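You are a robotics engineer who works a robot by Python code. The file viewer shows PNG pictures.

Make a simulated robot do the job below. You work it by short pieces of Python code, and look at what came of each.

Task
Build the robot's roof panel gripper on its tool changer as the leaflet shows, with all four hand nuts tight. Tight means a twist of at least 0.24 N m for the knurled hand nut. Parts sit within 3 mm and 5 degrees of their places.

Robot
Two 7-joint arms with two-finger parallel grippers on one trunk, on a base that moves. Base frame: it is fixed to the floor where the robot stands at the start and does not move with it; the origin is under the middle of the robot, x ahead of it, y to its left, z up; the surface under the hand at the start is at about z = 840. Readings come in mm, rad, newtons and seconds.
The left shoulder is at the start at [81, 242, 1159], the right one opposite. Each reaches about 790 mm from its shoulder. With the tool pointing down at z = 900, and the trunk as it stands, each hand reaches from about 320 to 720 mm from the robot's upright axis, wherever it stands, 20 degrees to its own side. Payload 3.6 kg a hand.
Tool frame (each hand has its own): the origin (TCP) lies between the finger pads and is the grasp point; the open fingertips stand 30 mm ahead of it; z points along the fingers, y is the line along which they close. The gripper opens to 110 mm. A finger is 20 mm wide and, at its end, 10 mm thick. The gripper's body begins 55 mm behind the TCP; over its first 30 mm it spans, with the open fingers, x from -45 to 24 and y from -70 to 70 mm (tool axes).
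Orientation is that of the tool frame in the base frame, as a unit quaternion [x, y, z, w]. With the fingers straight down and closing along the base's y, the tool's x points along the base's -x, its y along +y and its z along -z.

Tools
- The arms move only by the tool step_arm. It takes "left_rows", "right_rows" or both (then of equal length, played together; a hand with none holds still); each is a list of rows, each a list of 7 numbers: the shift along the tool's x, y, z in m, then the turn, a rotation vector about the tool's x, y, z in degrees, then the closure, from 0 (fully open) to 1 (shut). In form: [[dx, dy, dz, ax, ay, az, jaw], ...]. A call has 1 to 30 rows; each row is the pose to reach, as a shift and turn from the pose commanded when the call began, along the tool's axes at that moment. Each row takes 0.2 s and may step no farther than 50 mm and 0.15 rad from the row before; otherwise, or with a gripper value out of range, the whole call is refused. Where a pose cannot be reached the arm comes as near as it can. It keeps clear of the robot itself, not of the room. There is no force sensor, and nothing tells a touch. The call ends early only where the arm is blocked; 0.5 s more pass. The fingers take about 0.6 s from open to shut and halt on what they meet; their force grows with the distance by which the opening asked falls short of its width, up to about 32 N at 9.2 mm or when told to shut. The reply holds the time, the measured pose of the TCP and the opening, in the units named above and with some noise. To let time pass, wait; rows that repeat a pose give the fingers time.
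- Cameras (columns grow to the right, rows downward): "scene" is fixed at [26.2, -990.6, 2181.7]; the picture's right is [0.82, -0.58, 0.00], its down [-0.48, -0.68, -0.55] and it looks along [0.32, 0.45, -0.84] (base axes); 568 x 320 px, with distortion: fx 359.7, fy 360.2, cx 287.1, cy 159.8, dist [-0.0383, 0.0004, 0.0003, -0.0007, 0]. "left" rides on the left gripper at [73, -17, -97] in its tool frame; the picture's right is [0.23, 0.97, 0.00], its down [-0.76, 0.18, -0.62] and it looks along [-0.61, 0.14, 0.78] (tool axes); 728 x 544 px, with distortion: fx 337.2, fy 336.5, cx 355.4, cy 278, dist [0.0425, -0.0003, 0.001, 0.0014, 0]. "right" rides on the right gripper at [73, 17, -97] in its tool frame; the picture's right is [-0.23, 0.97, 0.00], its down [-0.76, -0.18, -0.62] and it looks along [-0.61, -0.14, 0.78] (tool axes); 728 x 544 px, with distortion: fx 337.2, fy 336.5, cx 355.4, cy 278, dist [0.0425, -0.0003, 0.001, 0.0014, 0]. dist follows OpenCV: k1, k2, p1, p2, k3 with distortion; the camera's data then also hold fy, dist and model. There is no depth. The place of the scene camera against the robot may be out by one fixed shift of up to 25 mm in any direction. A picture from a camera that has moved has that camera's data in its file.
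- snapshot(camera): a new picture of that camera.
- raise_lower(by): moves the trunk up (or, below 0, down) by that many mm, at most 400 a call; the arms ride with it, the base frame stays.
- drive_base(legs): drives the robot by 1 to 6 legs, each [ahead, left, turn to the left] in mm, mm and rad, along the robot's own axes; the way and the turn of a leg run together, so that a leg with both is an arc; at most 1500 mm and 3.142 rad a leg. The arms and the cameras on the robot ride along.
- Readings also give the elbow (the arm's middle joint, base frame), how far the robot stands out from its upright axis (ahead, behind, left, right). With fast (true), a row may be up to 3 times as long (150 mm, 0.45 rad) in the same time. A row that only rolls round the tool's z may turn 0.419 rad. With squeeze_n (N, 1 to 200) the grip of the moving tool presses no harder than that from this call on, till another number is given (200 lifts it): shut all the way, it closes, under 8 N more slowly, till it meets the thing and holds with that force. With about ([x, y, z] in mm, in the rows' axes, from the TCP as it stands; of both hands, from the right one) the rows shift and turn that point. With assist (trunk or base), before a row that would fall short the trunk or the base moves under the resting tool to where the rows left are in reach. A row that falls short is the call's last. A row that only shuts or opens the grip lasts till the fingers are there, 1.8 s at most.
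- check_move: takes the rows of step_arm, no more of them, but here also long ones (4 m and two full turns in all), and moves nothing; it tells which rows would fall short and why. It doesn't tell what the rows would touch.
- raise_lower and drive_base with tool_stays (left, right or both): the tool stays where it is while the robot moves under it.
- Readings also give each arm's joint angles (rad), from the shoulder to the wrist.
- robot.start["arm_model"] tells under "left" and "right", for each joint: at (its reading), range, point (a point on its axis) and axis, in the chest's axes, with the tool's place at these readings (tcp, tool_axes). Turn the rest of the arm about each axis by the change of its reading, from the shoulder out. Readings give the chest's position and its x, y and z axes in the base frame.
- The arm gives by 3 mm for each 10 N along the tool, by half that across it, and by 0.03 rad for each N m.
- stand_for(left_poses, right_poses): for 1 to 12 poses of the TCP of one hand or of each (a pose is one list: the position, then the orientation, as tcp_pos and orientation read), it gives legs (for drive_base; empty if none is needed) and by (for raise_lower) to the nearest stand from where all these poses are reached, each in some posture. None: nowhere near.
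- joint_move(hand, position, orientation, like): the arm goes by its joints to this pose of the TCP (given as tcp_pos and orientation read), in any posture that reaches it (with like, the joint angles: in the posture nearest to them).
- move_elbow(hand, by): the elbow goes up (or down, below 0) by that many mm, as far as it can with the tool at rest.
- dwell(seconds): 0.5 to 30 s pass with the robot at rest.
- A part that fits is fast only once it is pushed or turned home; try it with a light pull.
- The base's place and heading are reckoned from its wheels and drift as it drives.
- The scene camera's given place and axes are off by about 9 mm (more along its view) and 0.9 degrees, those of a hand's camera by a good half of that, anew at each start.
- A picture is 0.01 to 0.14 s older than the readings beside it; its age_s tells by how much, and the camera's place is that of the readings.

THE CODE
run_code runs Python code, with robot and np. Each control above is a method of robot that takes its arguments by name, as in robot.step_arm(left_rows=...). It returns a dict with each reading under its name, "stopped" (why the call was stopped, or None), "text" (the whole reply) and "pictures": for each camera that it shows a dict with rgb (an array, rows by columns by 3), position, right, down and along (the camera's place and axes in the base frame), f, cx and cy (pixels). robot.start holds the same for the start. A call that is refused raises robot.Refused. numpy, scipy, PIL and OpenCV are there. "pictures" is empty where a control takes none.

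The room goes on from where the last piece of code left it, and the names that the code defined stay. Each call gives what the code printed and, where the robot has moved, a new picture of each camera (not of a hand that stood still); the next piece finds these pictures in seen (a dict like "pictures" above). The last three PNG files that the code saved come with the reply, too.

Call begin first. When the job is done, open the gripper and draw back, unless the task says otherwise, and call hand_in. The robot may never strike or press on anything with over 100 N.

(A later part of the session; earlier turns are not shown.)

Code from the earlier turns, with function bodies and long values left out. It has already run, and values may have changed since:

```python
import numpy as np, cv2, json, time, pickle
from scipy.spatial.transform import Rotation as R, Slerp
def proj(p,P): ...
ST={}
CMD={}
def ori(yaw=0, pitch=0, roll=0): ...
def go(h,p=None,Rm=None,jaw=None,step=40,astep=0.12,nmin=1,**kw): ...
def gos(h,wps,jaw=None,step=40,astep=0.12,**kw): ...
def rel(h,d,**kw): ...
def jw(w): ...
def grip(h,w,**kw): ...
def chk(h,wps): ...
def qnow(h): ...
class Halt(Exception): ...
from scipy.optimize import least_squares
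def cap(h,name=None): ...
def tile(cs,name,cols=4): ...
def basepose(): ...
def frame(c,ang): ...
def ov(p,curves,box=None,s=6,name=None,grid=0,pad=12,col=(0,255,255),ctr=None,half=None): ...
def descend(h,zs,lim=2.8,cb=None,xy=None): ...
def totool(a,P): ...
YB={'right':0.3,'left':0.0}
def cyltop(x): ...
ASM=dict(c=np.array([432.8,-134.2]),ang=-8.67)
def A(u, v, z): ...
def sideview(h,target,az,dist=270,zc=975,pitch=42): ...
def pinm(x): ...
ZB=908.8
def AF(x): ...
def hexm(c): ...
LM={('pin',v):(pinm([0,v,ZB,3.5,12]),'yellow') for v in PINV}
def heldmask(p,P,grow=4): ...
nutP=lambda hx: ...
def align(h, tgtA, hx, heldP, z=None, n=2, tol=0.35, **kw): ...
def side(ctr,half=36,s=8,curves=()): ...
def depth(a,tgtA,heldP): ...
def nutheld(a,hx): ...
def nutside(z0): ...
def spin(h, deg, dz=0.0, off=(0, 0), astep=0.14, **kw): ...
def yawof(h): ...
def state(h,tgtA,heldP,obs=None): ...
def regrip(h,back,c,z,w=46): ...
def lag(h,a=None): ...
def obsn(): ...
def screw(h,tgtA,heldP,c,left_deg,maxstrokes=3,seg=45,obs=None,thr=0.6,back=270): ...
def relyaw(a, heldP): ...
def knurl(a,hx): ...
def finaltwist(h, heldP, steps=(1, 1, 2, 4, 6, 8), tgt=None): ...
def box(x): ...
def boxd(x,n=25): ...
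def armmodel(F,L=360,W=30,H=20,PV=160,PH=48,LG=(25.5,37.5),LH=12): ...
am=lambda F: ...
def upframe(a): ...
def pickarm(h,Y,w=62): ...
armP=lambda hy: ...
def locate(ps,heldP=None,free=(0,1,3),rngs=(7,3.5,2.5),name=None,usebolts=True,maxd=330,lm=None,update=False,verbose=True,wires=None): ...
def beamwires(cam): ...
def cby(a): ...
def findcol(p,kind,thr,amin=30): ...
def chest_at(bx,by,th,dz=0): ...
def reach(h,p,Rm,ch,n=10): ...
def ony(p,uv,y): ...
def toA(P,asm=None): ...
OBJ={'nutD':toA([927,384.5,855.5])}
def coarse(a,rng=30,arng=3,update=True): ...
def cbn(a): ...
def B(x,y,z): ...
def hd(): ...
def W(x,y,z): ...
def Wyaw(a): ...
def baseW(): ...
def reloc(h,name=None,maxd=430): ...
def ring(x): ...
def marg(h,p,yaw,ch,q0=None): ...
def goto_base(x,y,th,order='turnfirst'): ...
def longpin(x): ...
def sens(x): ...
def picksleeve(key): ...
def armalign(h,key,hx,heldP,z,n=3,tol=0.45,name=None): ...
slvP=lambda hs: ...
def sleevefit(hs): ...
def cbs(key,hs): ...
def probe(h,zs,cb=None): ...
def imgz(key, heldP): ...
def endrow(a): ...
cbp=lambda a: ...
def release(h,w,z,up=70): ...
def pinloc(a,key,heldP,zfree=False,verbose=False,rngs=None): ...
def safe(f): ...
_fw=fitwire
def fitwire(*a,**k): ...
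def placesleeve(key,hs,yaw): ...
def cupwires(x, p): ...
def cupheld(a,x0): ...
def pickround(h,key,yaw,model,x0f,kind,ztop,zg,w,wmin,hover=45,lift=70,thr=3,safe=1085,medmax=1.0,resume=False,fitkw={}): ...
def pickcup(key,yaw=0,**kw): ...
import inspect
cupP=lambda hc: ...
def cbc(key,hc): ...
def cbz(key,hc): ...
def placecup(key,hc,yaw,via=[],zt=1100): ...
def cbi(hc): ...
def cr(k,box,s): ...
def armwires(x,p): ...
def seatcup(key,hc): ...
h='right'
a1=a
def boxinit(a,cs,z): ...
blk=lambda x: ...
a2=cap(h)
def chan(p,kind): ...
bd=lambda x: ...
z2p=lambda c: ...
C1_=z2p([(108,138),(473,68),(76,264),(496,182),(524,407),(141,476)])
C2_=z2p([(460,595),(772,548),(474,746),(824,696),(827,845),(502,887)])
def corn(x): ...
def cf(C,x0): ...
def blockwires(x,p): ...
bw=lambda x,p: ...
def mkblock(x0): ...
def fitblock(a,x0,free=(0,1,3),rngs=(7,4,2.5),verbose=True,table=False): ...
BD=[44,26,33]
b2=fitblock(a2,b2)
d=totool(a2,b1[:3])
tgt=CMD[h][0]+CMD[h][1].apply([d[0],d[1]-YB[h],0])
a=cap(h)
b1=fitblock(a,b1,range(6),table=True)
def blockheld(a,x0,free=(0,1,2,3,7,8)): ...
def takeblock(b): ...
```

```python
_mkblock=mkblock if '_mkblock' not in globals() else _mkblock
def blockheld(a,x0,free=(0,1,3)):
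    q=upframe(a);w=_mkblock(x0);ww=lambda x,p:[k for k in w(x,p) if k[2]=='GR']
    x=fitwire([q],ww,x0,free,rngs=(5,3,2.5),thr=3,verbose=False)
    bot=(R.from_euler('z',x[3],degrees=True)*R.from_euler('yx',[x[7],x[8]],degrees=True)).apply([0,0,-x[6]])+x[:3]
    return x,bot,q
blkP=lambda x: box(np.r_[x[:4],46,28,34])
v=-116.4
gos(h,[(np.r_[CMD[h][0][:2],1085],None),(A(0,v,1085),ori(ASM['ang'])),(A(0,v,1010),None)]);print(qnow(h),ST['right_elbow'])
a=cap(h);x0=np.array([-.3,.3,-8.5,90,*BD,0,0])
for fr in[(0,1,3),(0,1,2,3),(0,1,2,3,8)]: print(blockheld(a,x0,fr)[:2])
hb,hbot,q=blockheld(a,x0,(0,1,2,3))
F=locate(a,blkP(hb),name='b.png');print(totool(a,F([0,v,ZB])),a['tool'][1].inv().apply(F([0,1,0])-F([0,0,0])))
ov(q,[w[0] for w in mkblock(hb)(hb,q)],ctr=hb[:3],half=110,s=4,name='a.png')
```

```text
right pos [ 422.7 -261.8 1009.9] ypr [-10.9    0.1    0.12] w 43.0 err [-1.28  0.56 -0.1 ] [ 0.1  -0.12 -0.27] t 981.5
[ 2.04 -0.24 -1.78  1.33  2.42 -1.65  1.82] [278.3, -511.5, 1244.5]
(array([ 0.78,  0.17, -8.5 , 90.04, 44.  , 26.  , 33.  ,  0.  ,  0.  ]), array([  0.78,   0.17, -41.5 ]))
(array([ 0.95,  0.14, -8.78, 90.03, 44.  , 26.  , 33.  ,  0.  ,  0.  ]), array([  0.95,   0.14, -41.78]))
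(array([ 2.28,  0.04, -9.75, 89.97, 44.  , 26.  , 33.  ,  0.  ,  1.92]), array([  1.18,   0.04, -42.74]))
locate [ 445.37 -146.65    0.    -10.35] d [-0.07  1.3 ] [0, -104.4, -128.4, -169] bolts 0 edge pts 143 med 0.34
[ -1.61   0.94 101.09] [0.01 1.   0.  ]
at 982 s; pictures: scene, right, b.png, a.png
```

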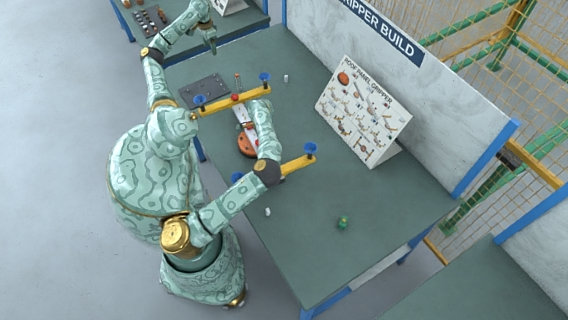

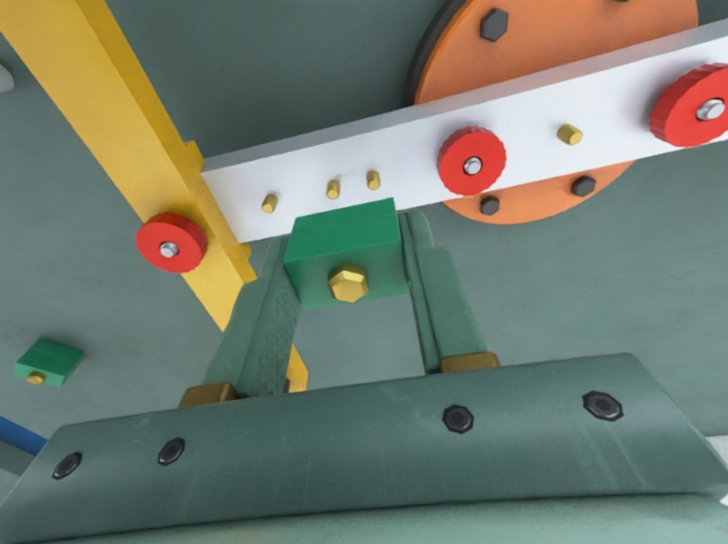

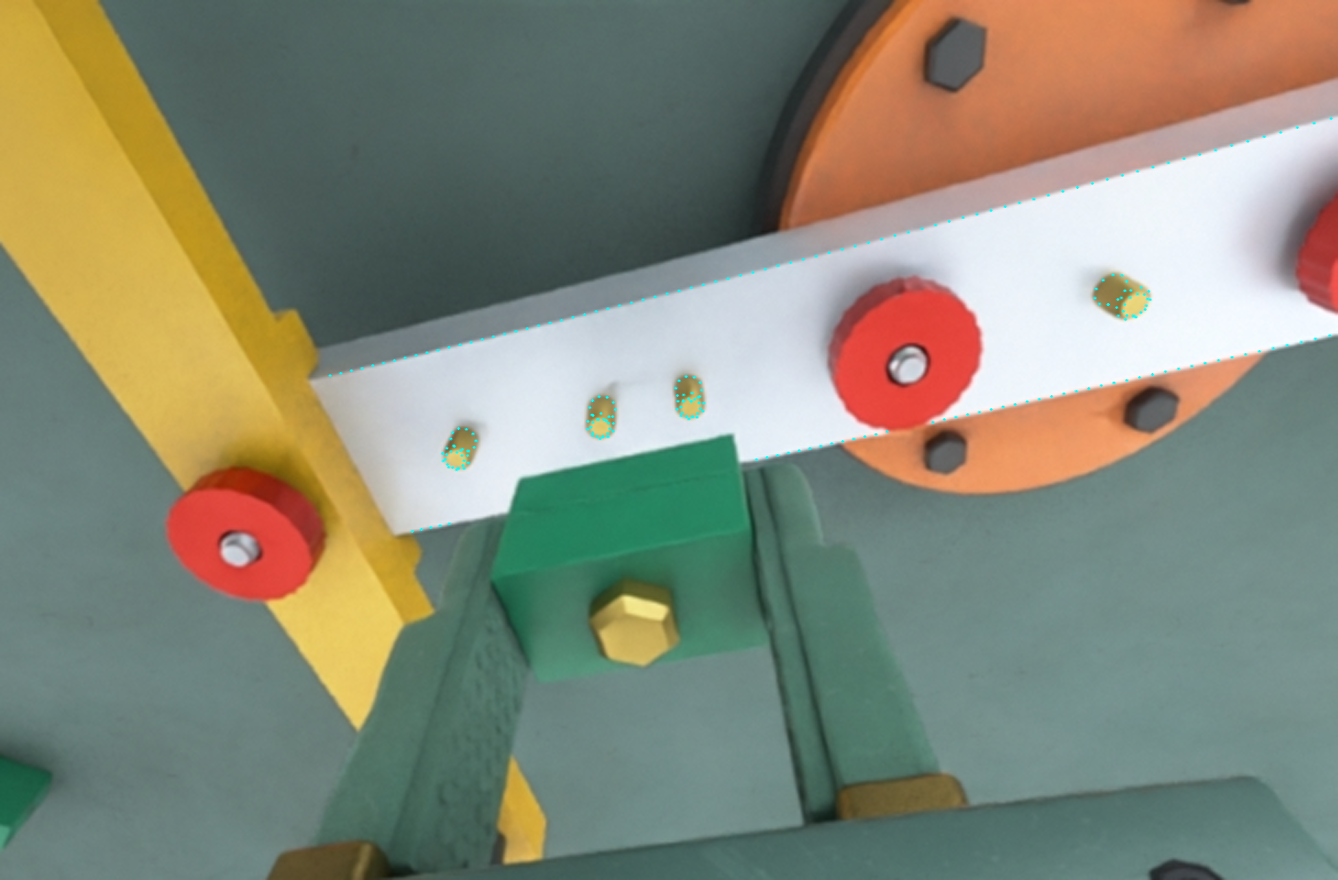

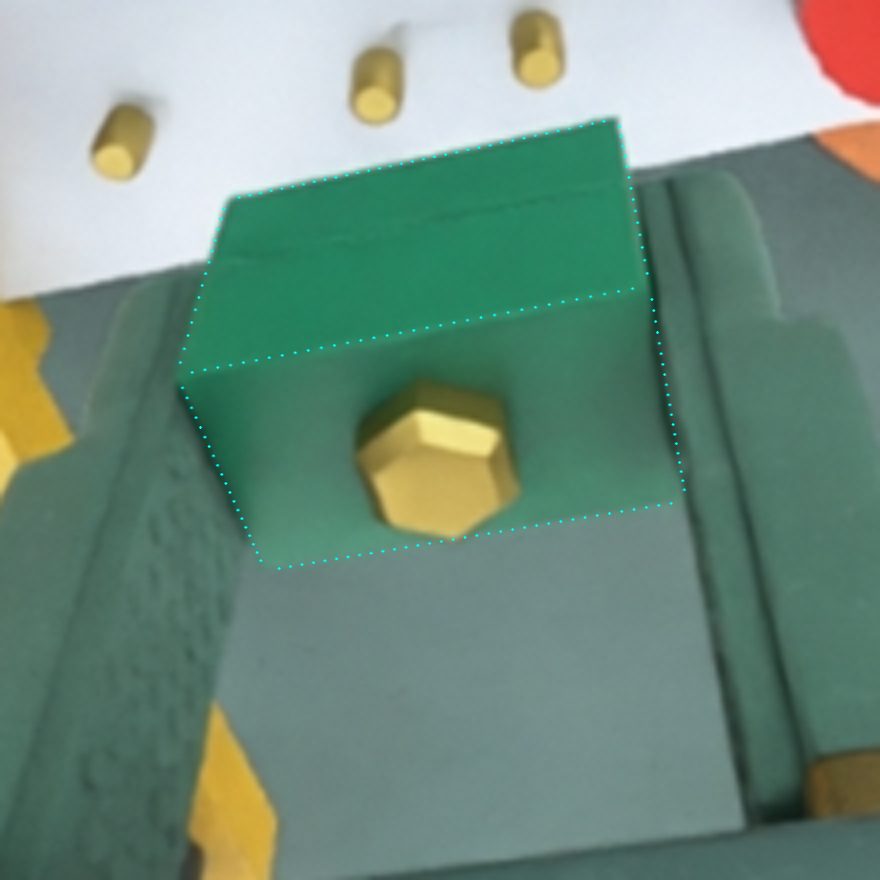

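```python
def cbb(v,hb,heldP,hf):
    def f(a):
        try: d=totool(a,locate(a,heldP,verbose=False,rngs=(5,3,2.5))([0,v,ZB]))
        except Halt: d=None
        try: x=hf(a)
        except Halt: x=None
        return d,x
    return f
hf=lambda a: blockheld(a,hb,(0,1,2,3))[0][:4]
locate(a,blkP(hb),update=True)
go(h,None,ori(ASM['ang']),verbose=False)
a,e=align(h,[0,v,ZB],hbot,blkP(hb),z=968,n=3,tol=0.5)
c1=ov(a,[],ctr=A(0,v,925),half=110,s=3)
ok=descend(h,[964,961,959,957,954],lim=3.0,cb=cbb(v,hb,blkP(hb),hf))
a=cap(h);tile([c1,ov(a,[],ctr=A(0,v,925),half=110,s=3)],'b.png',2)
```

```text
locate [ 445.37 -146.65    0.    -10.35] d [-0.07  1.3 ] [0, -104.4, -128.4, -169] bolts 0 edge pts 143 med 0.34
locate [ 446.14 -147.      0.    -10.41] d [ 0.77 -0.35] [0, -104.4, -128.4, -169] bolts 0 edge pts 144 med 0.33
  target in tool [ -1.51   1.5  101.38] offset [-0.56  1.36]
  target in tool [ 0.88 -0.74 59.49] offset [ 1.83 -0.88]
  target in tool [-1.34  0.87 58.96] offset [-0.39  0.72]
  target in tool [-0.61 -0.2  59.65] offset [ 0.35 -0.34]
z 964.0 lag [-1.15  0.85  0.34] [ 0.08  0.08 -0.03] w 43.0 (array([-1.38, -0.82, 55.42]), array([ 0.6 ,  0.23, -8.41, 90.07]))
z 961.0 lag [-0.74  0.56  0.58] [ 0.07  0.04 -0.02] w 43.0 (array([-1.09, -0.05, 52.58]), array([ 0.58,  0.26, -8.37, 90.14]))
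z 959.0 lag [-0.17 -1.03  0.21] [-0.16  0.08 -0.05] w 43.0 (array([-0.77,  0.28, 50.34]), array([ 0.51,  0.27, -8.3 , 90.05]))
z 957.0 lag [0.2  0.09 0.38] [-0.05  0.03 -0.06] w 43.0 (array([-0.81,  0.3 , 48.45]), array([ 0.45,  0.27, -8.22, 90.03]))
z 954.0 lag [-0.36 -0.19  1.22] [-0.13 -0.04 -0.06] w 43.0 (array([-0.71,  0.35, 46.01]), array([ 0.49,  0.27, -8.29, 90.05]))
at 987 s; pictures: scene, right, b.png
```

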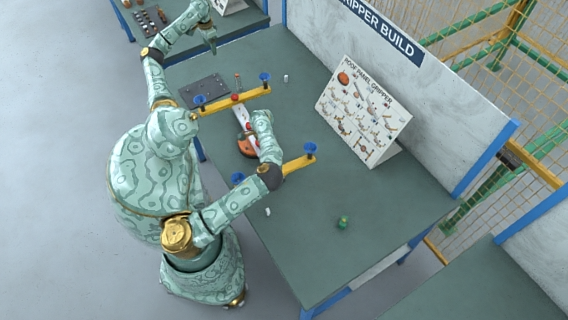

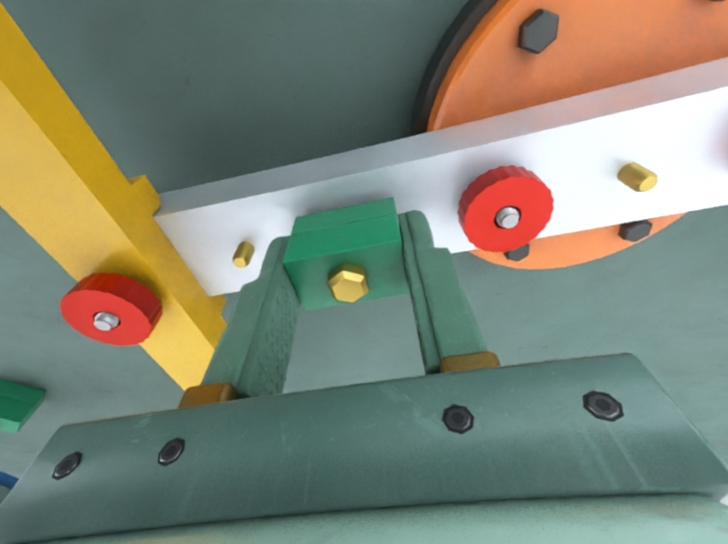

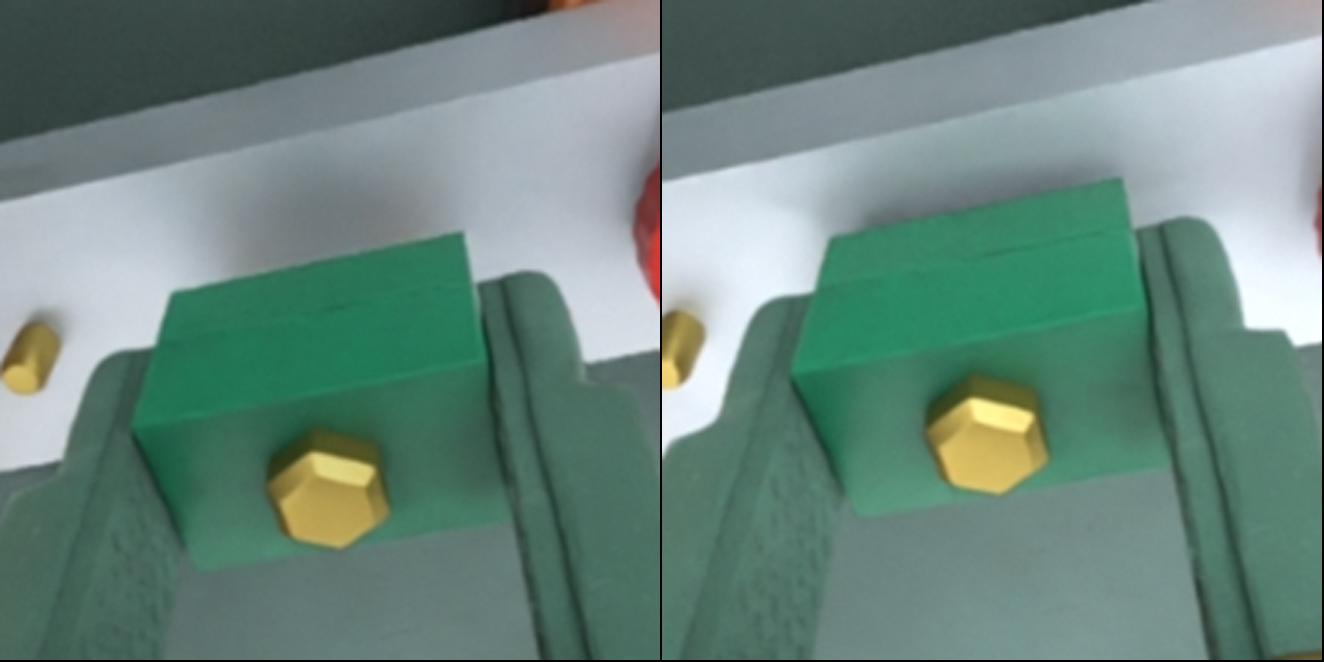

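```python
probe(h,[951,948,945.5,944.5,950,951.7],cb=cbb(v,hb,blkP(hb),hf))
```

```text
z 951.0 lag [ 0.48 -0.69  0.4 ] true z 951.4 w 43.0 (array([-0.68,  0.3 , 42.47]), array([ 0.62,  0.23, -8.39, 90.  ]))
z 948.0 lag [-0.18 -1.25  3.28] true z 951.3 w 43.0 (array([-0.03,  0.5 , 41.36]), array([ 0.61,  0.27, -8.39, 90.06]))
z 945.5 lag [-0.17 -1.22  5.74] true z 951.2 w 43.0 (array([ 0.36, -0.82, 40.49]), array([ 0.65,  0.25, -8.41, 89.97]))
z 944.5 lag [-0.2  -1.22  6.76] true z 951.3 w 43.0 (array([ 0.49, -1.03, 40.16]), array([ 0.64,  0.24, -8.4 , 89.96]))
z 950.0 lag [-0.16 -1.21  1.26] true z 951.3 w 43.0 (array([-0.29,  0.6 , 42.03]), array([ 0.62,  0.25, -8.41, 89.94]))
z 951.7 lag [-0.16 -1.22 -0.44] true z 951.3 w 43.0 (array([-0.52,  0.62, 42.61]), array([ 0.6 ,  0.24, -8.39, 89.9 ]))
at 990 s; pictures: scene, right
```

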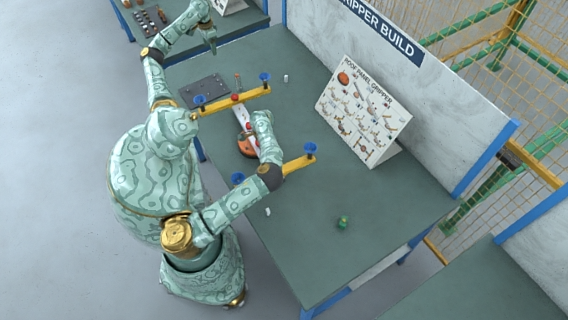

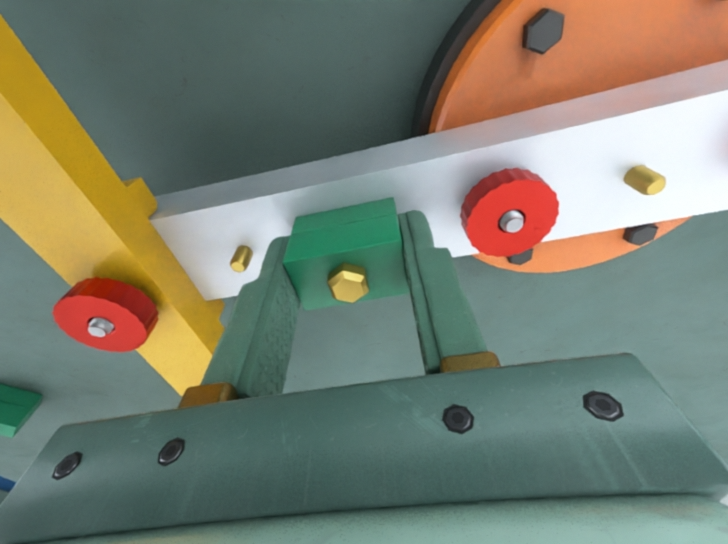

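```python
def zimg(heldP,v):
    def f(a):
        try: return totool(a,locate(a,heldP,verbose=False,free=(0,1,2,3),rngs=(5,3,2.5))([0,v,ZB]))
        except Halt: return None
    return f
probe(h,[952.8,953.6,951.3],cb=zimg(blkP(hb),v))
```

```text
z 952.8 lag [-0.17 -1.22 -1.54] true z 951.3 w 43.0 [-0.22  0.66 41.87]
z 953.6 lag [-0.13 -1.22 -2.35] true z 951.3 w 43.0 [-0.24  0.6  41.93]
z 951.3 lag [-0.16 -1.21 -0.04] true z 951.3 w 43.0 [-0.25  0.61 41.94]
at 991 s; pictures: scene
```

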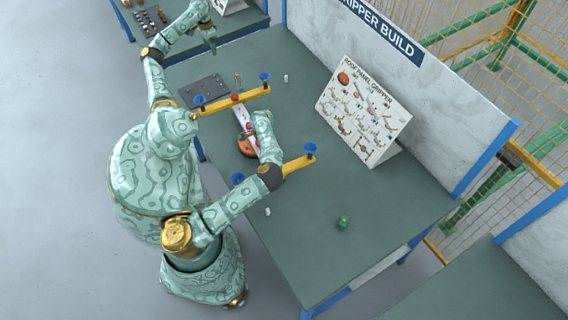

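```python
grip(h,54,verbose=False);rel(h,[0,0,30],step=12,verbose=False);rel(h,[0,0,40],step=20,verbose=False)
for k in[('pin',-104.4),('pin',-128.4)]: LM.pop(k,None)
a=cap(h);F=locate(a,update=True);y=fitblock(a,[*A(0,v,ZB+33.3),ASM['ang']+90,*BD]);print(toA(y[:3]),y[3]-ASM['ang'])
ov(a,[w[0] for w in mkblock(y)(y,a)],ctr=y[:3],half=110,s=4,name='b.png')
b2w=b2.copy()
gos(h,[(np.r_[CMD[h][0][:2],1085],None),(np.r_[b2[:2],1085],ori(b2[3]-90)),(np.r_[b2[:2],925],None)],jaw=jw(62));print(qnow(h))
a=cap(h);b2=fitblock(a,b2);print(b2-b2w,totool(a,b2[:3]))
```

```text
locate [ 445.35 -146.36    0.    -10.4 ] d [-0.02  0.29] [0, -169] bolts 0 edge pts 168 med 0.35
wire [ 424.72 -261.18  942.1    79.79   44.     26.     33.  ] n 170 med 0.28
[   0.43 -116.66  942.1 ] 90.18676116174952
right pos [ 505.9 -672.3  924.4] ypr [-59.59  -0.08  -0.31] w 62.0 err [-0.68  1.96 -0.6 ] [-0.08  0.31  0.08] t 997.8
[ 1.83  0.37 -1.97  0.96  2.33 -1.59  1.68]
wire [ 506.15 -674.03  872.5    30.49   44.     26.     33.  ] n 170 med 0.18
[-0.42  0.23  0.    0.16  0.    0.    0.  ] [-1.   -0.12 52.36]
at 998 s; pictures: scene, right, b.png
```

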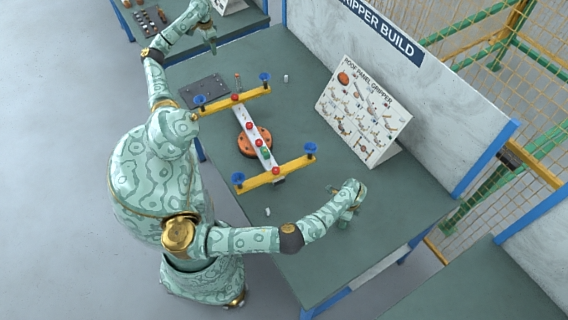

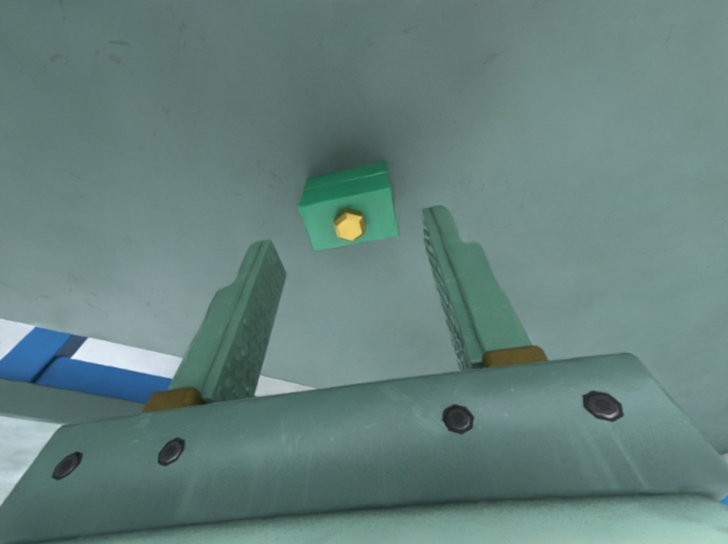

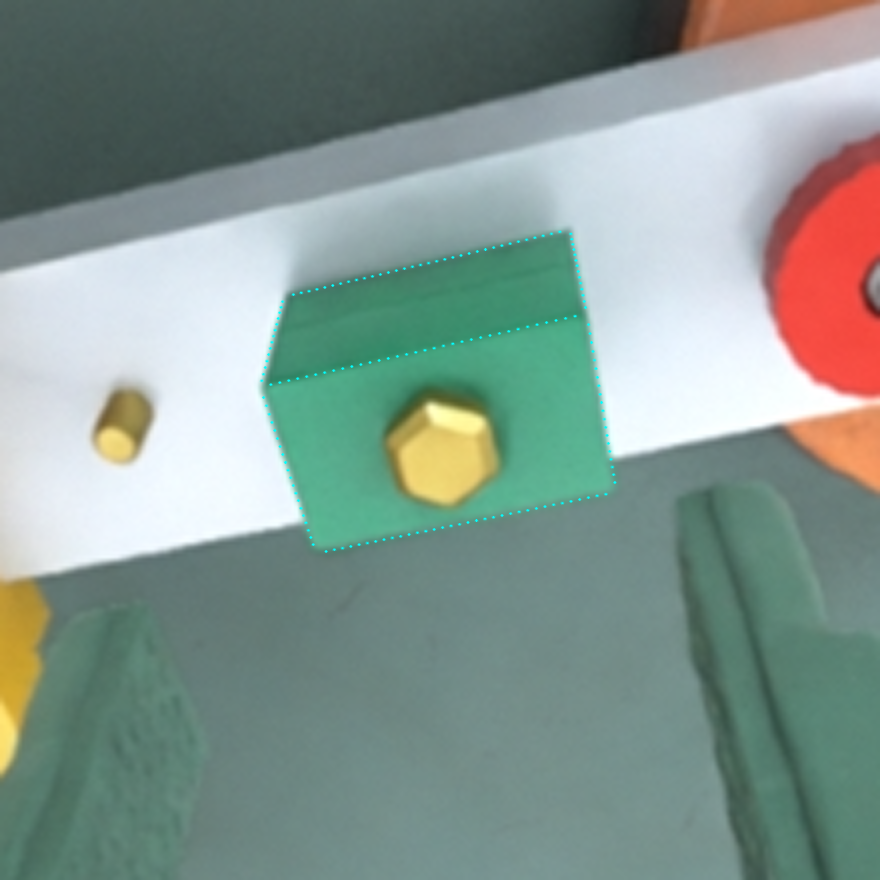

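```python
hb,hbot=takeblock(b2)
gos(h,[(np.r_[CMD[h][0][:2],1090],None),(A(0,-300,1090),ori(ASM['ang']))],verbose=False)
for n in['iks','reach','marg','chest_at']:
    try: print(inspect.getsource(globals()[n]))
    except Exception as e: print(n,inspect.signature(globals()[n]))
P=lambda p,y:[float(k) for k in np.r_[p,ori(y).as_quat()]]
an=ASM['ang']
r=robot.stand_for(right_poses=[P(A(0,116.4,950),an),P(A(0,116.4,1085),an)],left_poses=[P(A(*OBJ['cap2'][:2],895),an-20),P(A(*OBJ['cap2'][:2],1000),an-20),P(A(*OBJ['sensor'][:2],940),an-20),P(A(0,0,1010),an-30)])
print(r['text'][:400])
```

```text
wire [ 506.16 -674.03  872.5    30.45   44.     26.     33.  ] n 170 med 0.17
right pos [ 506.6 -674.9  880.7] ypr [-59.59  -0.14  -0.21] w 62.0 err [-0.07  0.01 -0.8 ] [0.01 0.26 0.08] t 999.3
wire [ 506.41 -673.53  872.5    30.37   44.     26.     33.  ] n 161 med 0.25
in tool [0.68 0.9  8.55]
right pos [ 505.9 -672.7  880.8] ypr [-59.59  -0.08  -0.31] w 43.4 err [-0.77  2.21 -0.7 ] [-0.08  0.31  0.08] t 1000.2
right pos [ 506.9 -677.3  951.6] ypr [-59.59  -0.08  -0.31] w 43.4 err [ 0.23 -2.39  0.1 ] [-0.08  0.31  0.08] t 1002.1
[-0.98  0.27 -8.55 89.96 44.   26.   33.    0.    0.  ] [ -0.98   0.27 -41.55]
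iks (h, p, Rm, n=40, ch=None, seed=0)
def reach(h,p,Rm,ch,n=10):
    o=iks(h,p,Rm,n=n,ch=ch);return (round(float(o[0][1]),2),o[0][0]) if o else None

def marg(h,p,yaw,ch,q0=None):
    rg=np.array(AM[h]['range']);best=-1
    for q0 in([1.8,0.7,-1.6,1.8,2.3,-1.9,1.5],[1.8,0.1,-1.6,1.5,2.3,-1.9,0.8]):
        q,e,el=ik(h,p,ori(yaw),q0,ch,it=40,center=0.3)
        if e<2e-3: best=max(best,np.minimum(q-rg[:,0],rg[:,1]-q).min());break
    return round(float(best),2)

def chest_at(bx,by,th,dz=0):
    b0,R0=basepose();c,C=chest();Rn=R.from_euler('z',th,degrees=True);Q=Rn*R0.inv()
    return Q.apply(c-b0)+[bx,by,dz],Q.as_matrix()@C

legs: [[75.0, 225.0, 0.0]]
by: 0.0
at 1005 s; pictures: scene, right, a.png
```

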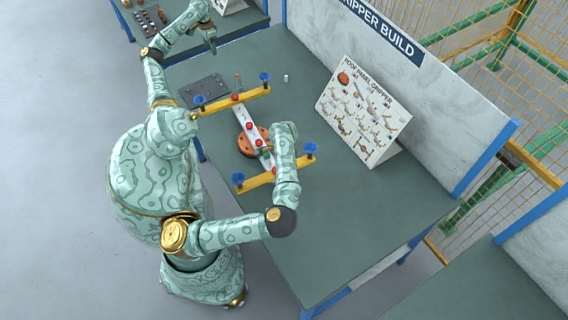

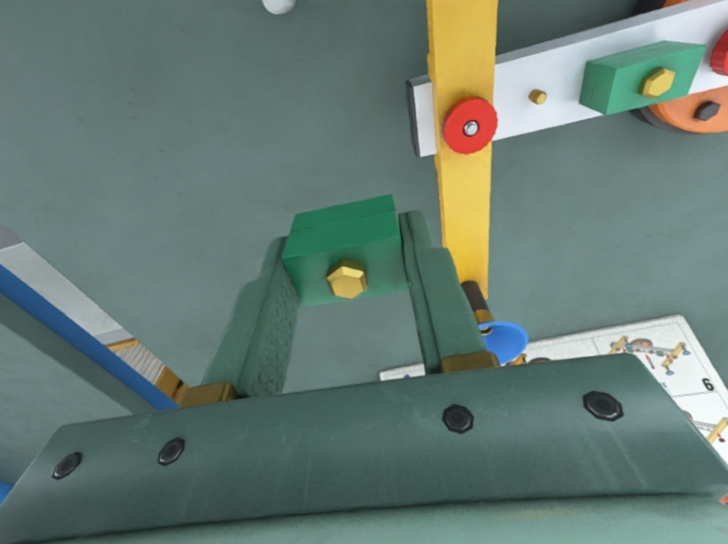

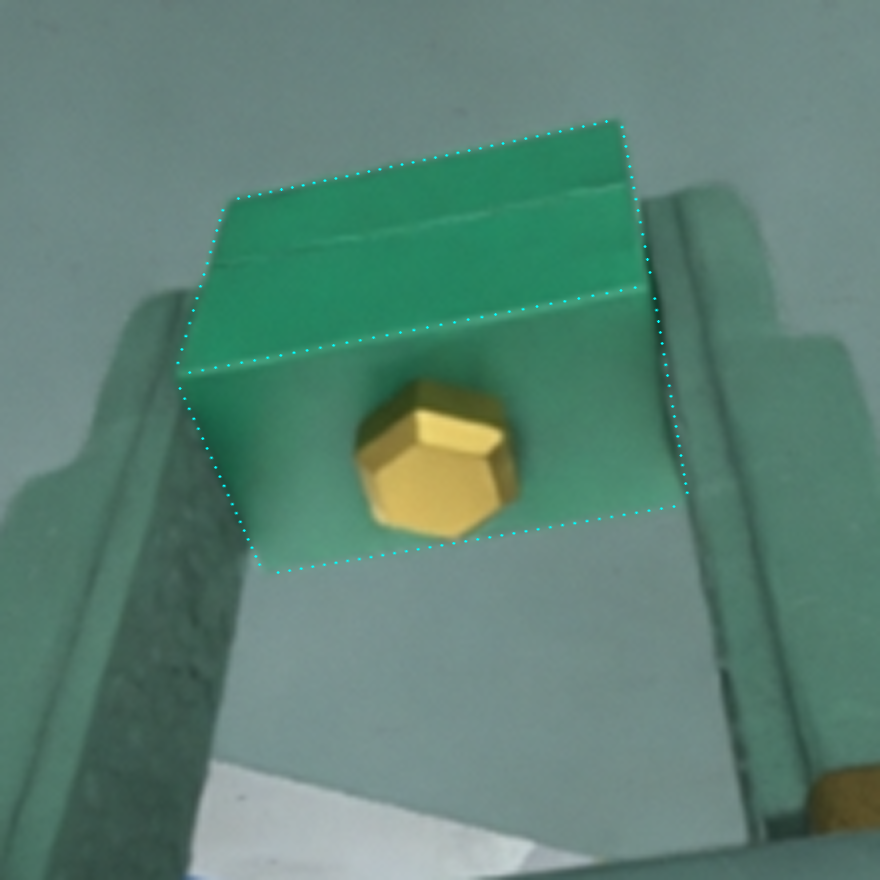

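```python
an=ASM['ang'];print(baseW(),basepose()[0],hd())
T={'blk':('right',A(0,116.4,950),[0]),'blkup':('right',A(0,116.4,1085),[0]),'cap1':('right',A(*OBJ['cap1'][:2],895),[0,-30,-60]),'pinR':('right',A(0,-169,965),[0,-90,90]),
   'cap2':('left',A(*OBJ['cap2'][:2],895),[-20,0,-40]),'pinL':('left',A(0,169,965),[0,-90,-45]),'sens':('left',A(*OBJ['sensor'][:2],940),[0,-30]),'pin0':('left',A(0,0,1010),[-30,-60,-90])}
for st in[(10,-14,-19.3),(0,-60,-10),(10,0,-10),(15,50,-19.3),(20,100,-30),(20,50,-30)]:
    w=W(st[0],st[1],0);ch=chest_at(w[0],w[1],Wyaw(st[2]))
    print(st,{k:[marg(hh,p,an+y,ch) for y in ys] for k,(hh,p,ys) in T.items()})
```

```text
(array([ -20.43, -244.04]), np.float64(-19.587522484943197)) [ -11.4 -244.5    0. ] -21.084846860814295
(10, -14, -19.3) {'blk': [0.17], 'blkup': [0.16], 'cap1': [0.4, 0.4, 0.4], 'pinR': [0.65, 0.03, 0.65], 'cap2': [-1.0, -1.0, -1.0], 'pinL': [0.34, 0.34, 0.34], 'sens': [0.56, 0.56], 'pin0': [0.57, 0.57, 0.57]}
(0, -60, -10) {'blk': [0.24], 'blkup': [0.22], 'cap1': [0.21, 0.21, 0.21], 'pinR': [0.5, 0.03, 0.5], 'cap2': [-1.0, -1.0, -1.0], 'pinL': [0.47, 0.47, 0.47], 'sens': [0.76, 0.76], 'pin0': [0.57, 0.57, 0.57]}
(10, 0, -10) {'blk': [0.43], 'blkup': [0.34], 'cap1': [0.31, 0.31, 0.31], 'pinR': [0.47, 0.03, 0.47], 'cap2': [-1.0, -1.0, -1.0], 'pinL': [0.54, 0.54, 0.54], 'sens': [0.71, 0.71], 'pin0': [0.46, 0.46, 0.46]}
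(15, 50, -19.3) {'blk': [0.37], 'blkup': [0.35], 'cap1': [0.54, 0.54, 0.54], 'pinR': [0.67, 0.05, 0.67], 'cap2': [-1.0, -1.0, -1.0], 'pinL': [0.46, 0.46, 0.46], 'sens': [0.55, 0.55], 'pin0': [0.52, 0.52, 0.52]}
(20, 100, -30) {'blk': [0.26], 'blkup': [0.25], 'cap1': [0.85, 0.85, 0.85], 'pinR': [0.71, 0.26, 0.71], 'cap2': [0.44, 0.44, 0.44], 'pinL': [0.39, 0.39, 0.39], 'sens': [0.4, 0.4], 'pin0': [0.56, 0.57, 0.57]}
(20, 50, -30) {'blk': [0.12], 'blkup': [0.11], 'cap1': [0.7, 0.7, 0.7], 'pinR': [0.7, 0.16, 0.71], 'cap2': [0.64, 0.64, 0.64], 'pinL': [0.26, 0.26, 0.26], 'sens': [0.38, 0.38], 'pin0': [0.57, 0.57, 0.57]}
at 1005 s; pictures: none, as the robot has not moved
```

```python
gos('left',[(A(-60,290,1100),ori(ASM['ang']-15))],verbose=False)
goto_base(15,100,-30)
print(toA(CMD['right'][0]),toA(CMD['left'][0]))
a=cap('right');ov(a,[A(0,vv,ZB+12) for vv in(0,104.4,128.4,169,-169)],box=(0,0,728,400),s=1.6,name='a.png')
```

```text
legs [[0.0, 0.0, -0.18], [-141.33, 315.66, 0.0]]
['t: 1010.0', 'trunk travel left (down, up): [-280.0, 483.0]', 'robot x, y, heading: [36.2, 98.2, -0.56]', 'stands out: [504.0, 306.0, 611.0, 372.0]'] None
left pos [ 552.3  402.8 1100.5] ypr [-36.36  -0.04   0.11] w 69.8 err [-0.93  3.52  0.5 ] [ 0.11 -0.04  0.04] t 1010.0
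right pos [ 393.1 -169.6 1087.8] ypr [-21.56  -0.34  -0.06] w 43.4 err [-0.73  2.34 -2.2 ] [ 0.06  0.34 -0.17] t 1010.0
left pos [ 552.7  402.9 1101. ] ypr [-36.36  -0.18   0.18] w 69.8 err [0.4 0.1 0.5] [0.25 0.04 0.04] t 1010.6
right pos [ 391.6 -169.8 1088.7] ypr [-21.56  -0.34  -0.06] w 43.4 err [-1.2 -0.4  0.7] [ 0.06  0.34 -0.17] t 1011.4
[ -48.74  -28.12 1088.  ] [  -1.2   563.98 1100.5 ]
at 1011 s; pictures: scene, right, left, a.png
```

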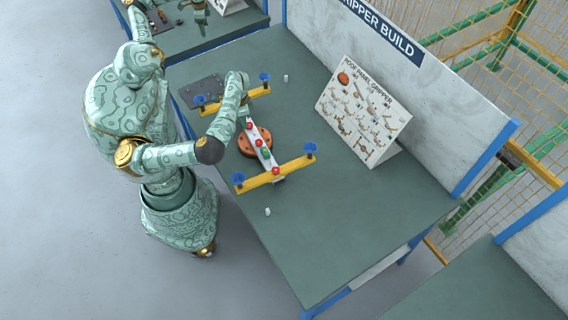

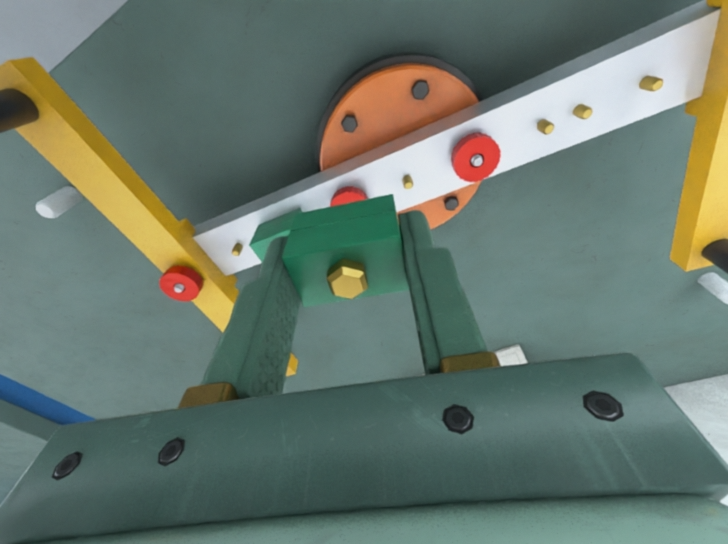

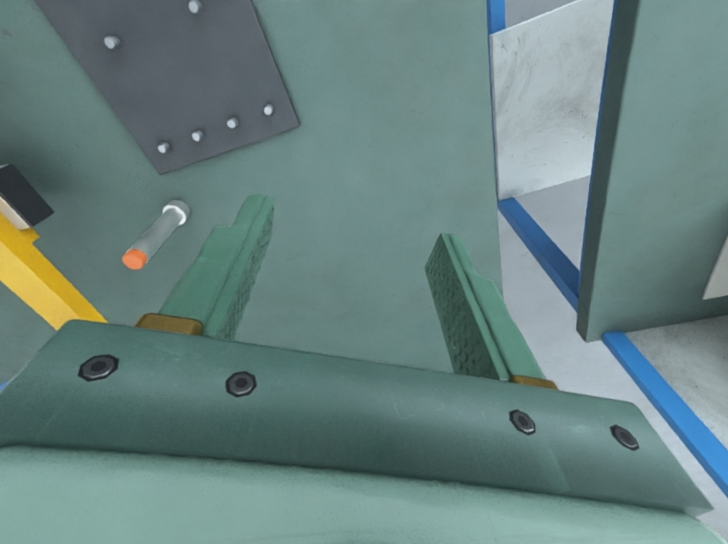

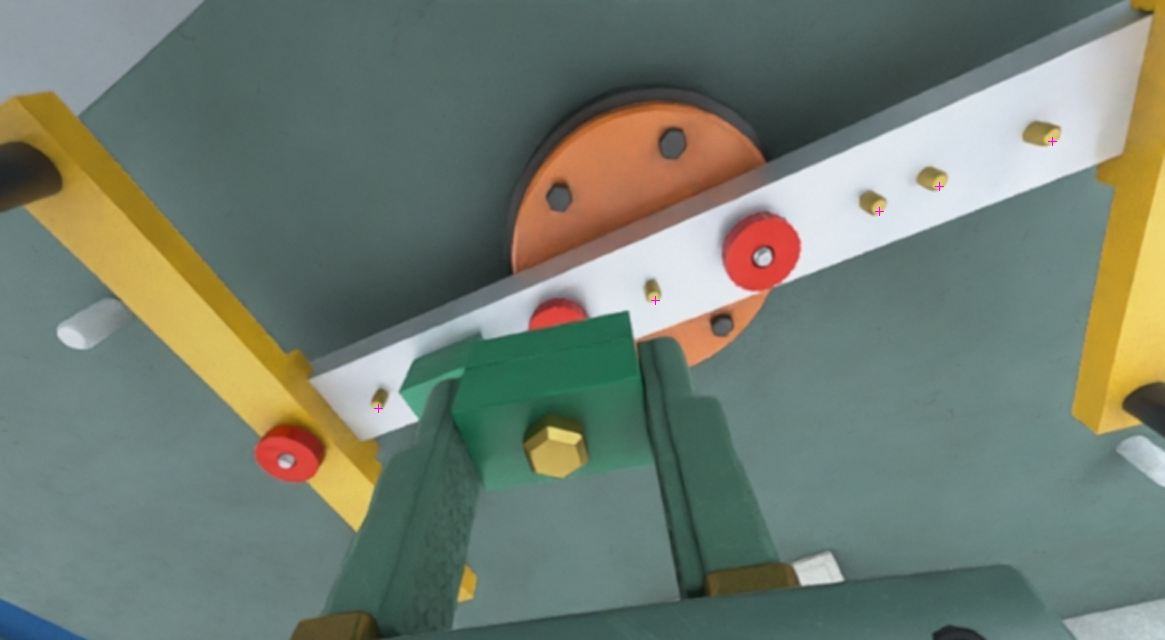

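```python
h='right';F=locate(a,blkP(hb),update=True,rngs=(8,4,2.5),maxd=400);print(baseW())
v=116.4
wp=[(A(0,v,1075),ori(ASM['ang'])),(A(0,v,1010),ori(ASM['ang']))];print(chk(h,wp+[(A(0,v,940),ori(ASM['ang']))]))
gos(h,wp);print(qnow(h),ST['right_elbow'])
a=cap(h);hb,hbot,q=blockheld(a,hb,(0,1,2,3));print(hb,hbot)
F=locate(a,blkP(hb),name='b.png',update=True);print(totool(a,F([0,v,ZB])),a['tool'][1].inv().apply(F([0,1,0])-F([0,0,0])))
```

```text
locate [ 444.05 -150.83    0.    -10.99] d [-1.96  0.24] [0, 104.4, 128.4, 169, -169] bolts 0 edge pts 202 med 0.26
(array([16.93, 99.77]), np.float64(-29.992563360851236))
every row is in reach
right pos [ 468.3  -37.7 1008.9] ypr [-10.91  -0.21  -0.25] w 43.4 err [ 2.05 -1.13 -1.1 ] [-0.21  0.25  0.09] t 1013.1
[ 1.97 -0.15 -1.72  1.33  2.38 -1.74  1.62] [263.3, -242.6, 1227.5]
[-0.2   0.13 -9.67 89.88 44.   26.   33.    0.    0.  ] [ -0.2    0.13 -42.67]
locate [ 443.67 -151.13    0.    -10.94] d [-0.38 -0.3 ] [0, 104.4, 128.4, 169] bolts 0 edge pts 172 med 0.26
[  1.41   0.13 100.81] [-0.  1. -0.]
at 1013 s; pictures: scene, right, b.png
```

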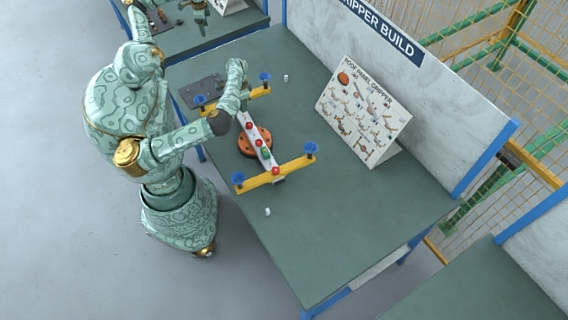

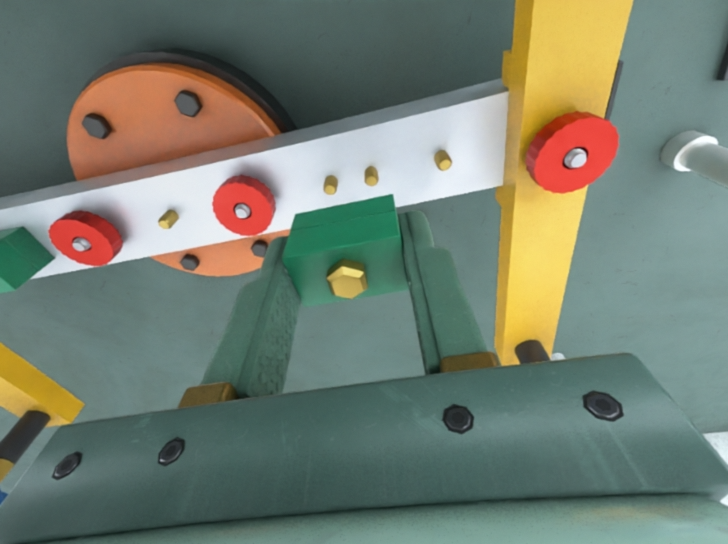

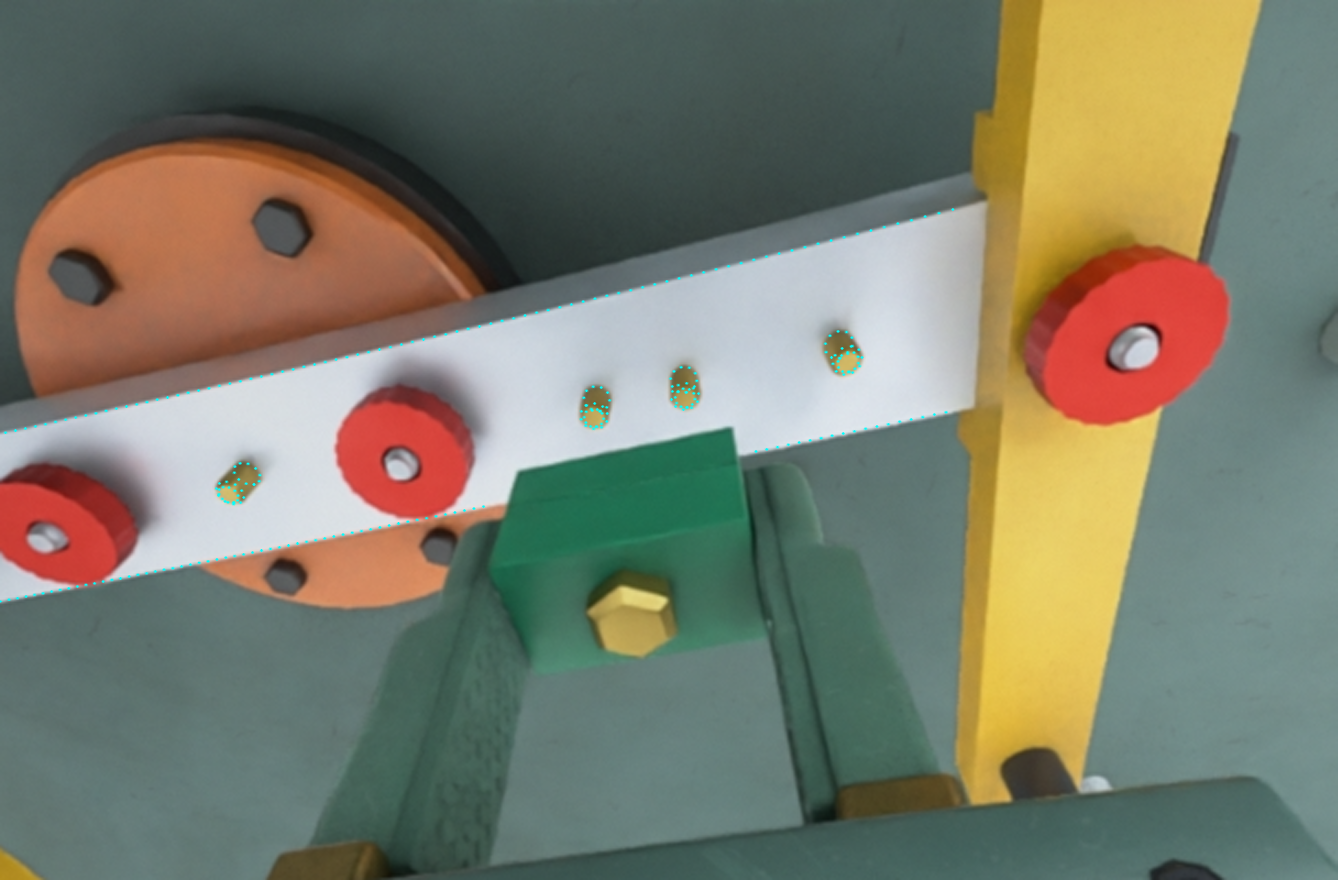

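```python
hb[0]=-0.75;hb[2]=-8.8;hbot=np.array([-0.75,0.2,-41.8])
a,e=align(h,[0,v,ZB],hbot,blkP(hb),z=968,n=3,tol=0.55)
c1=ov(a,[],ctr=A(0,v,925),half=110,s=3)
ok=descend(h,[964,961,959,957,954],lim=3.0,cb=cbb(v,hb,blkP(hb),hf))
if ok: probe(h,[951,948,945.5,950.5,952.5],cb=zimg(blkP(hb),v))
a=cap(h);tile([c1,ov(a,[],ctr=A(0,v,925),half=110,s=3)],'b.png',2);print(hf(a))
```

```text
locate [ 443.68 -151.14    0.    -10.94] d [ 0.   -0.01] [0, 104.4, 128.4, 169] bolts 0 edge pts 172 med 0.25
  target in tool [  1.4    0.12 100.81] offset [ 0.65 -0.08]
  target in tool [-1.82  0.24 59.34] offset [-2.57  0.04]
  target in tool [ 1.86  0.74 59.47] offset [1.11 0.54]
  target in tool [ 1.36 -0.07 59.17] offset [ 0.61 -0.27]
z 964.0 lag [-0.41 -0.38 -0.08] [-0.15  0.38  0.1 ] w 43.4 (array([ 0.9 , -0.64, 55.15]), array([-0.55,  0.22, -9.31, 89.9 ]))
z 961.0 lag [-0.31 -0.87  0.55] [-0.18  0.32  0.11] w 43.4 (array([ 0.69, -0.24, 52.57]), array([-0.6 ,  0.24, -9.23, 89.93]))
z 959.0 lag [ 0.17 -1.52  0.82] [-0.14  0.34  0.1 ] w 43.4 (array([ 1.16, -0.27, 50.75]), array([-0.59,  0.24, -9.25, 89.89]))
z 957.0 lag [-0.76 -0.77  0.88] [-0.18  0.45  0.11] w 43.4 (array([ 1.3 , -0.28, 48.79]), array([-0.61,  0.22, -9.24, 89.85]))
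z 954.0 lag [-0.3  -0.77  0.82] [-0.08  0.43  0.1 ] w 43.4 (array([ 1.44, -0.29, 45.75]), array([-0.55,  0.21, -9.32, 89.81]))
z 951.0 lag [-0.13 -1.46  1.9 ] true z 952.9 w 43.4 [ 1.13 -0.32 44.06]
z 948.0 lag [-0.65 -1.49  4.32] true z 952.3 w 43.4 [ 0.81  0.   43.06]
z 945.5 lag [-0.66 -1.5   6.79] true z 952.3 w 43.4 [ 0.81  0.01 43.06]
z 950.5 lag [-0.65 -1.46  1.77] true z 952.3 w 43.4 [ 0.81  0.01 43.06]
z 952.5 lag [-0.65 -1.46 -0.22] true z 952.3 w 43.4 [ 0.81  0.01 43.07]
[-0.38  0.18 -9.48 89.82]
at 1021 s; pictures: scene, right, b.png
```

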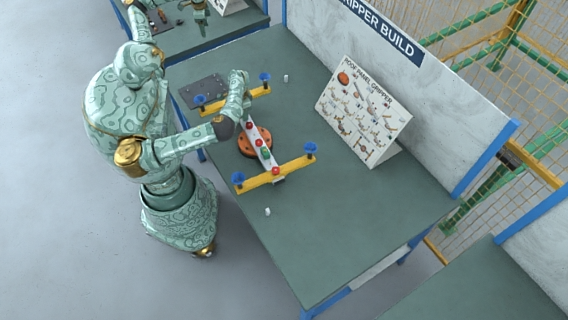

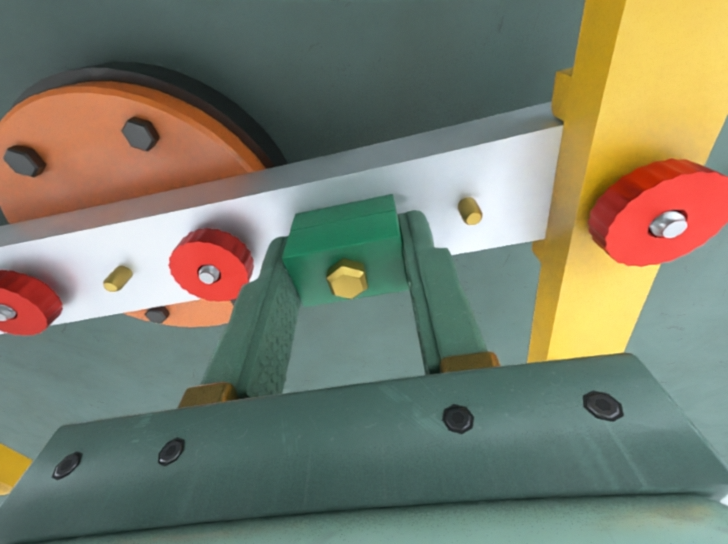

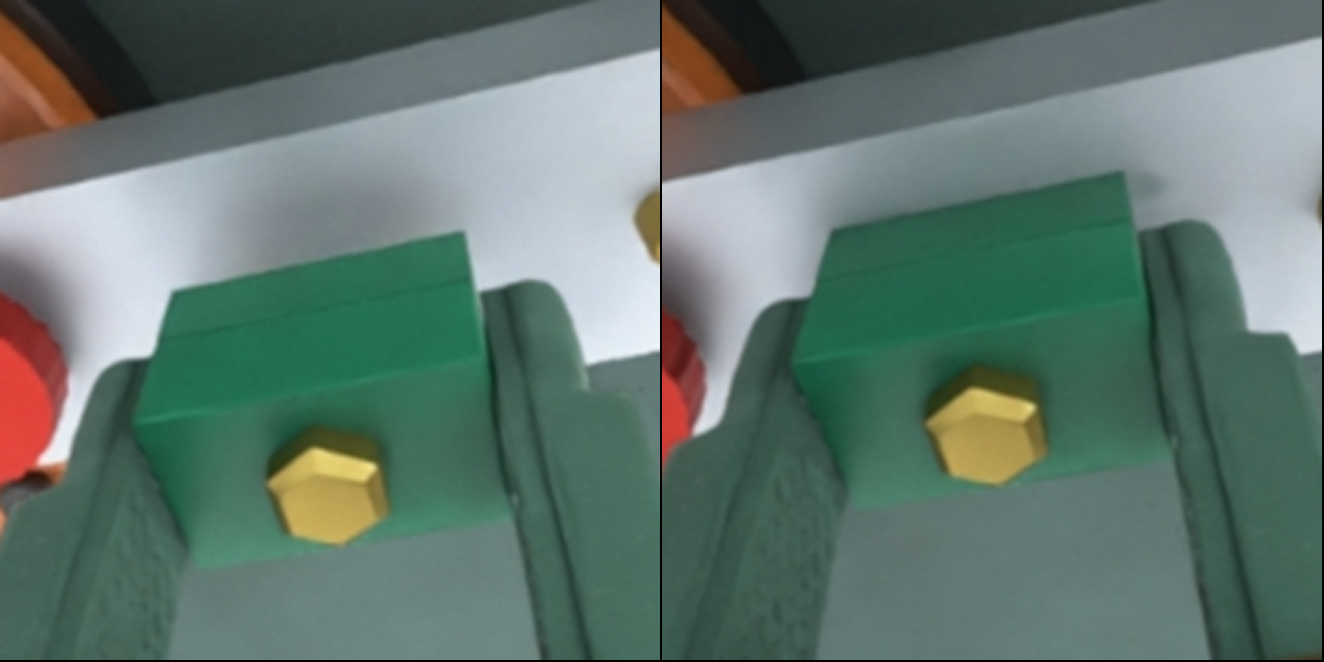

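```python
probe(h,[953.6,954.5],cb=zimg(blkP(hb),v));e,_=lag(h,cap(h))
if e[2]>-1.5: print('not holding');raise Halt()
probe(h,[952.3])
grip(h,54,verbose=False);rel(h,[0,0,30],step=12,verbose=False);rel(h,[0,0,40],step=20,verbose=False)
for k in[('pin',104.4),('pin',128.4)]: LM.pop(k,None)
a=cap(h);F=locate(a,update=True);y=fitblock(a,[*A(0,v,ZB+33.3),ASM['ang']+90,*BD]);print(toA(y[:3]),y[3]-ASM['ang'])
ov(a,[w[0] for w in mkblock(y)(y,a)],ctr=y[:3],half=110,s=4,name='b.png')
c=A(*OBJ['cap1'])
wp=[(np.r_[CMD[h][0][:2],1085],CMD[h][1]),(A(0,-100,1085),ori(ASM['ang']-20)),(np.r_[c[:2],1085],ori(ASM['ang']-45))];print(chk(h,wp+[(np.r_[c[:2],890],ori(ASM['ang']-45))]))
gos(h,wp);print(qnow(h),ST['right_elbow']);a=cap(h)
ov(a,[c,c+[0,0,40]],ctr=c+[0,0,20],half=60,s=6,name='a.png',grid=10)
```

```text
z 953.6 lag [-0.63 -1.45 -1.32] true z 952.3 w 43.4 [ 0.81  0.01 43.07]
z 954.5 lag [-0.66 -1.46 -2.18] true z 952.3 w 43.4 [ 0.82  0.01 43.05]
z 952.3 lag [-0.65 -1.49  0.01] true z 952.3 w 43.4 
locate [ 443.62 -150.93    0.    -10.99] d [-0.05  0.21] [0, 169] bolts 0 edge pts 186 med 0.16
wire [466.21 -36.56 942.1   79.25  44.    26.    33.  ] n 170 med 0.31
[  0.36 116.58 942.1 ] 90.24175775783596
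every row is in reach
right pos [ 292.2 -461.5 1084.7] ypr [-55.79   0.2    0.11] w 54.6 err [ 1.84 -0.45 -0.3 ] [-0.11 -0.2   0.2 ] t 1028.1
[ 2.2   0.96 -1.88  1.61  2.5  -2.01  1.7 ] [1.8, -453.1, 1244.8]
at 1028 s; pictures: scene, right, b.png, a.png
```

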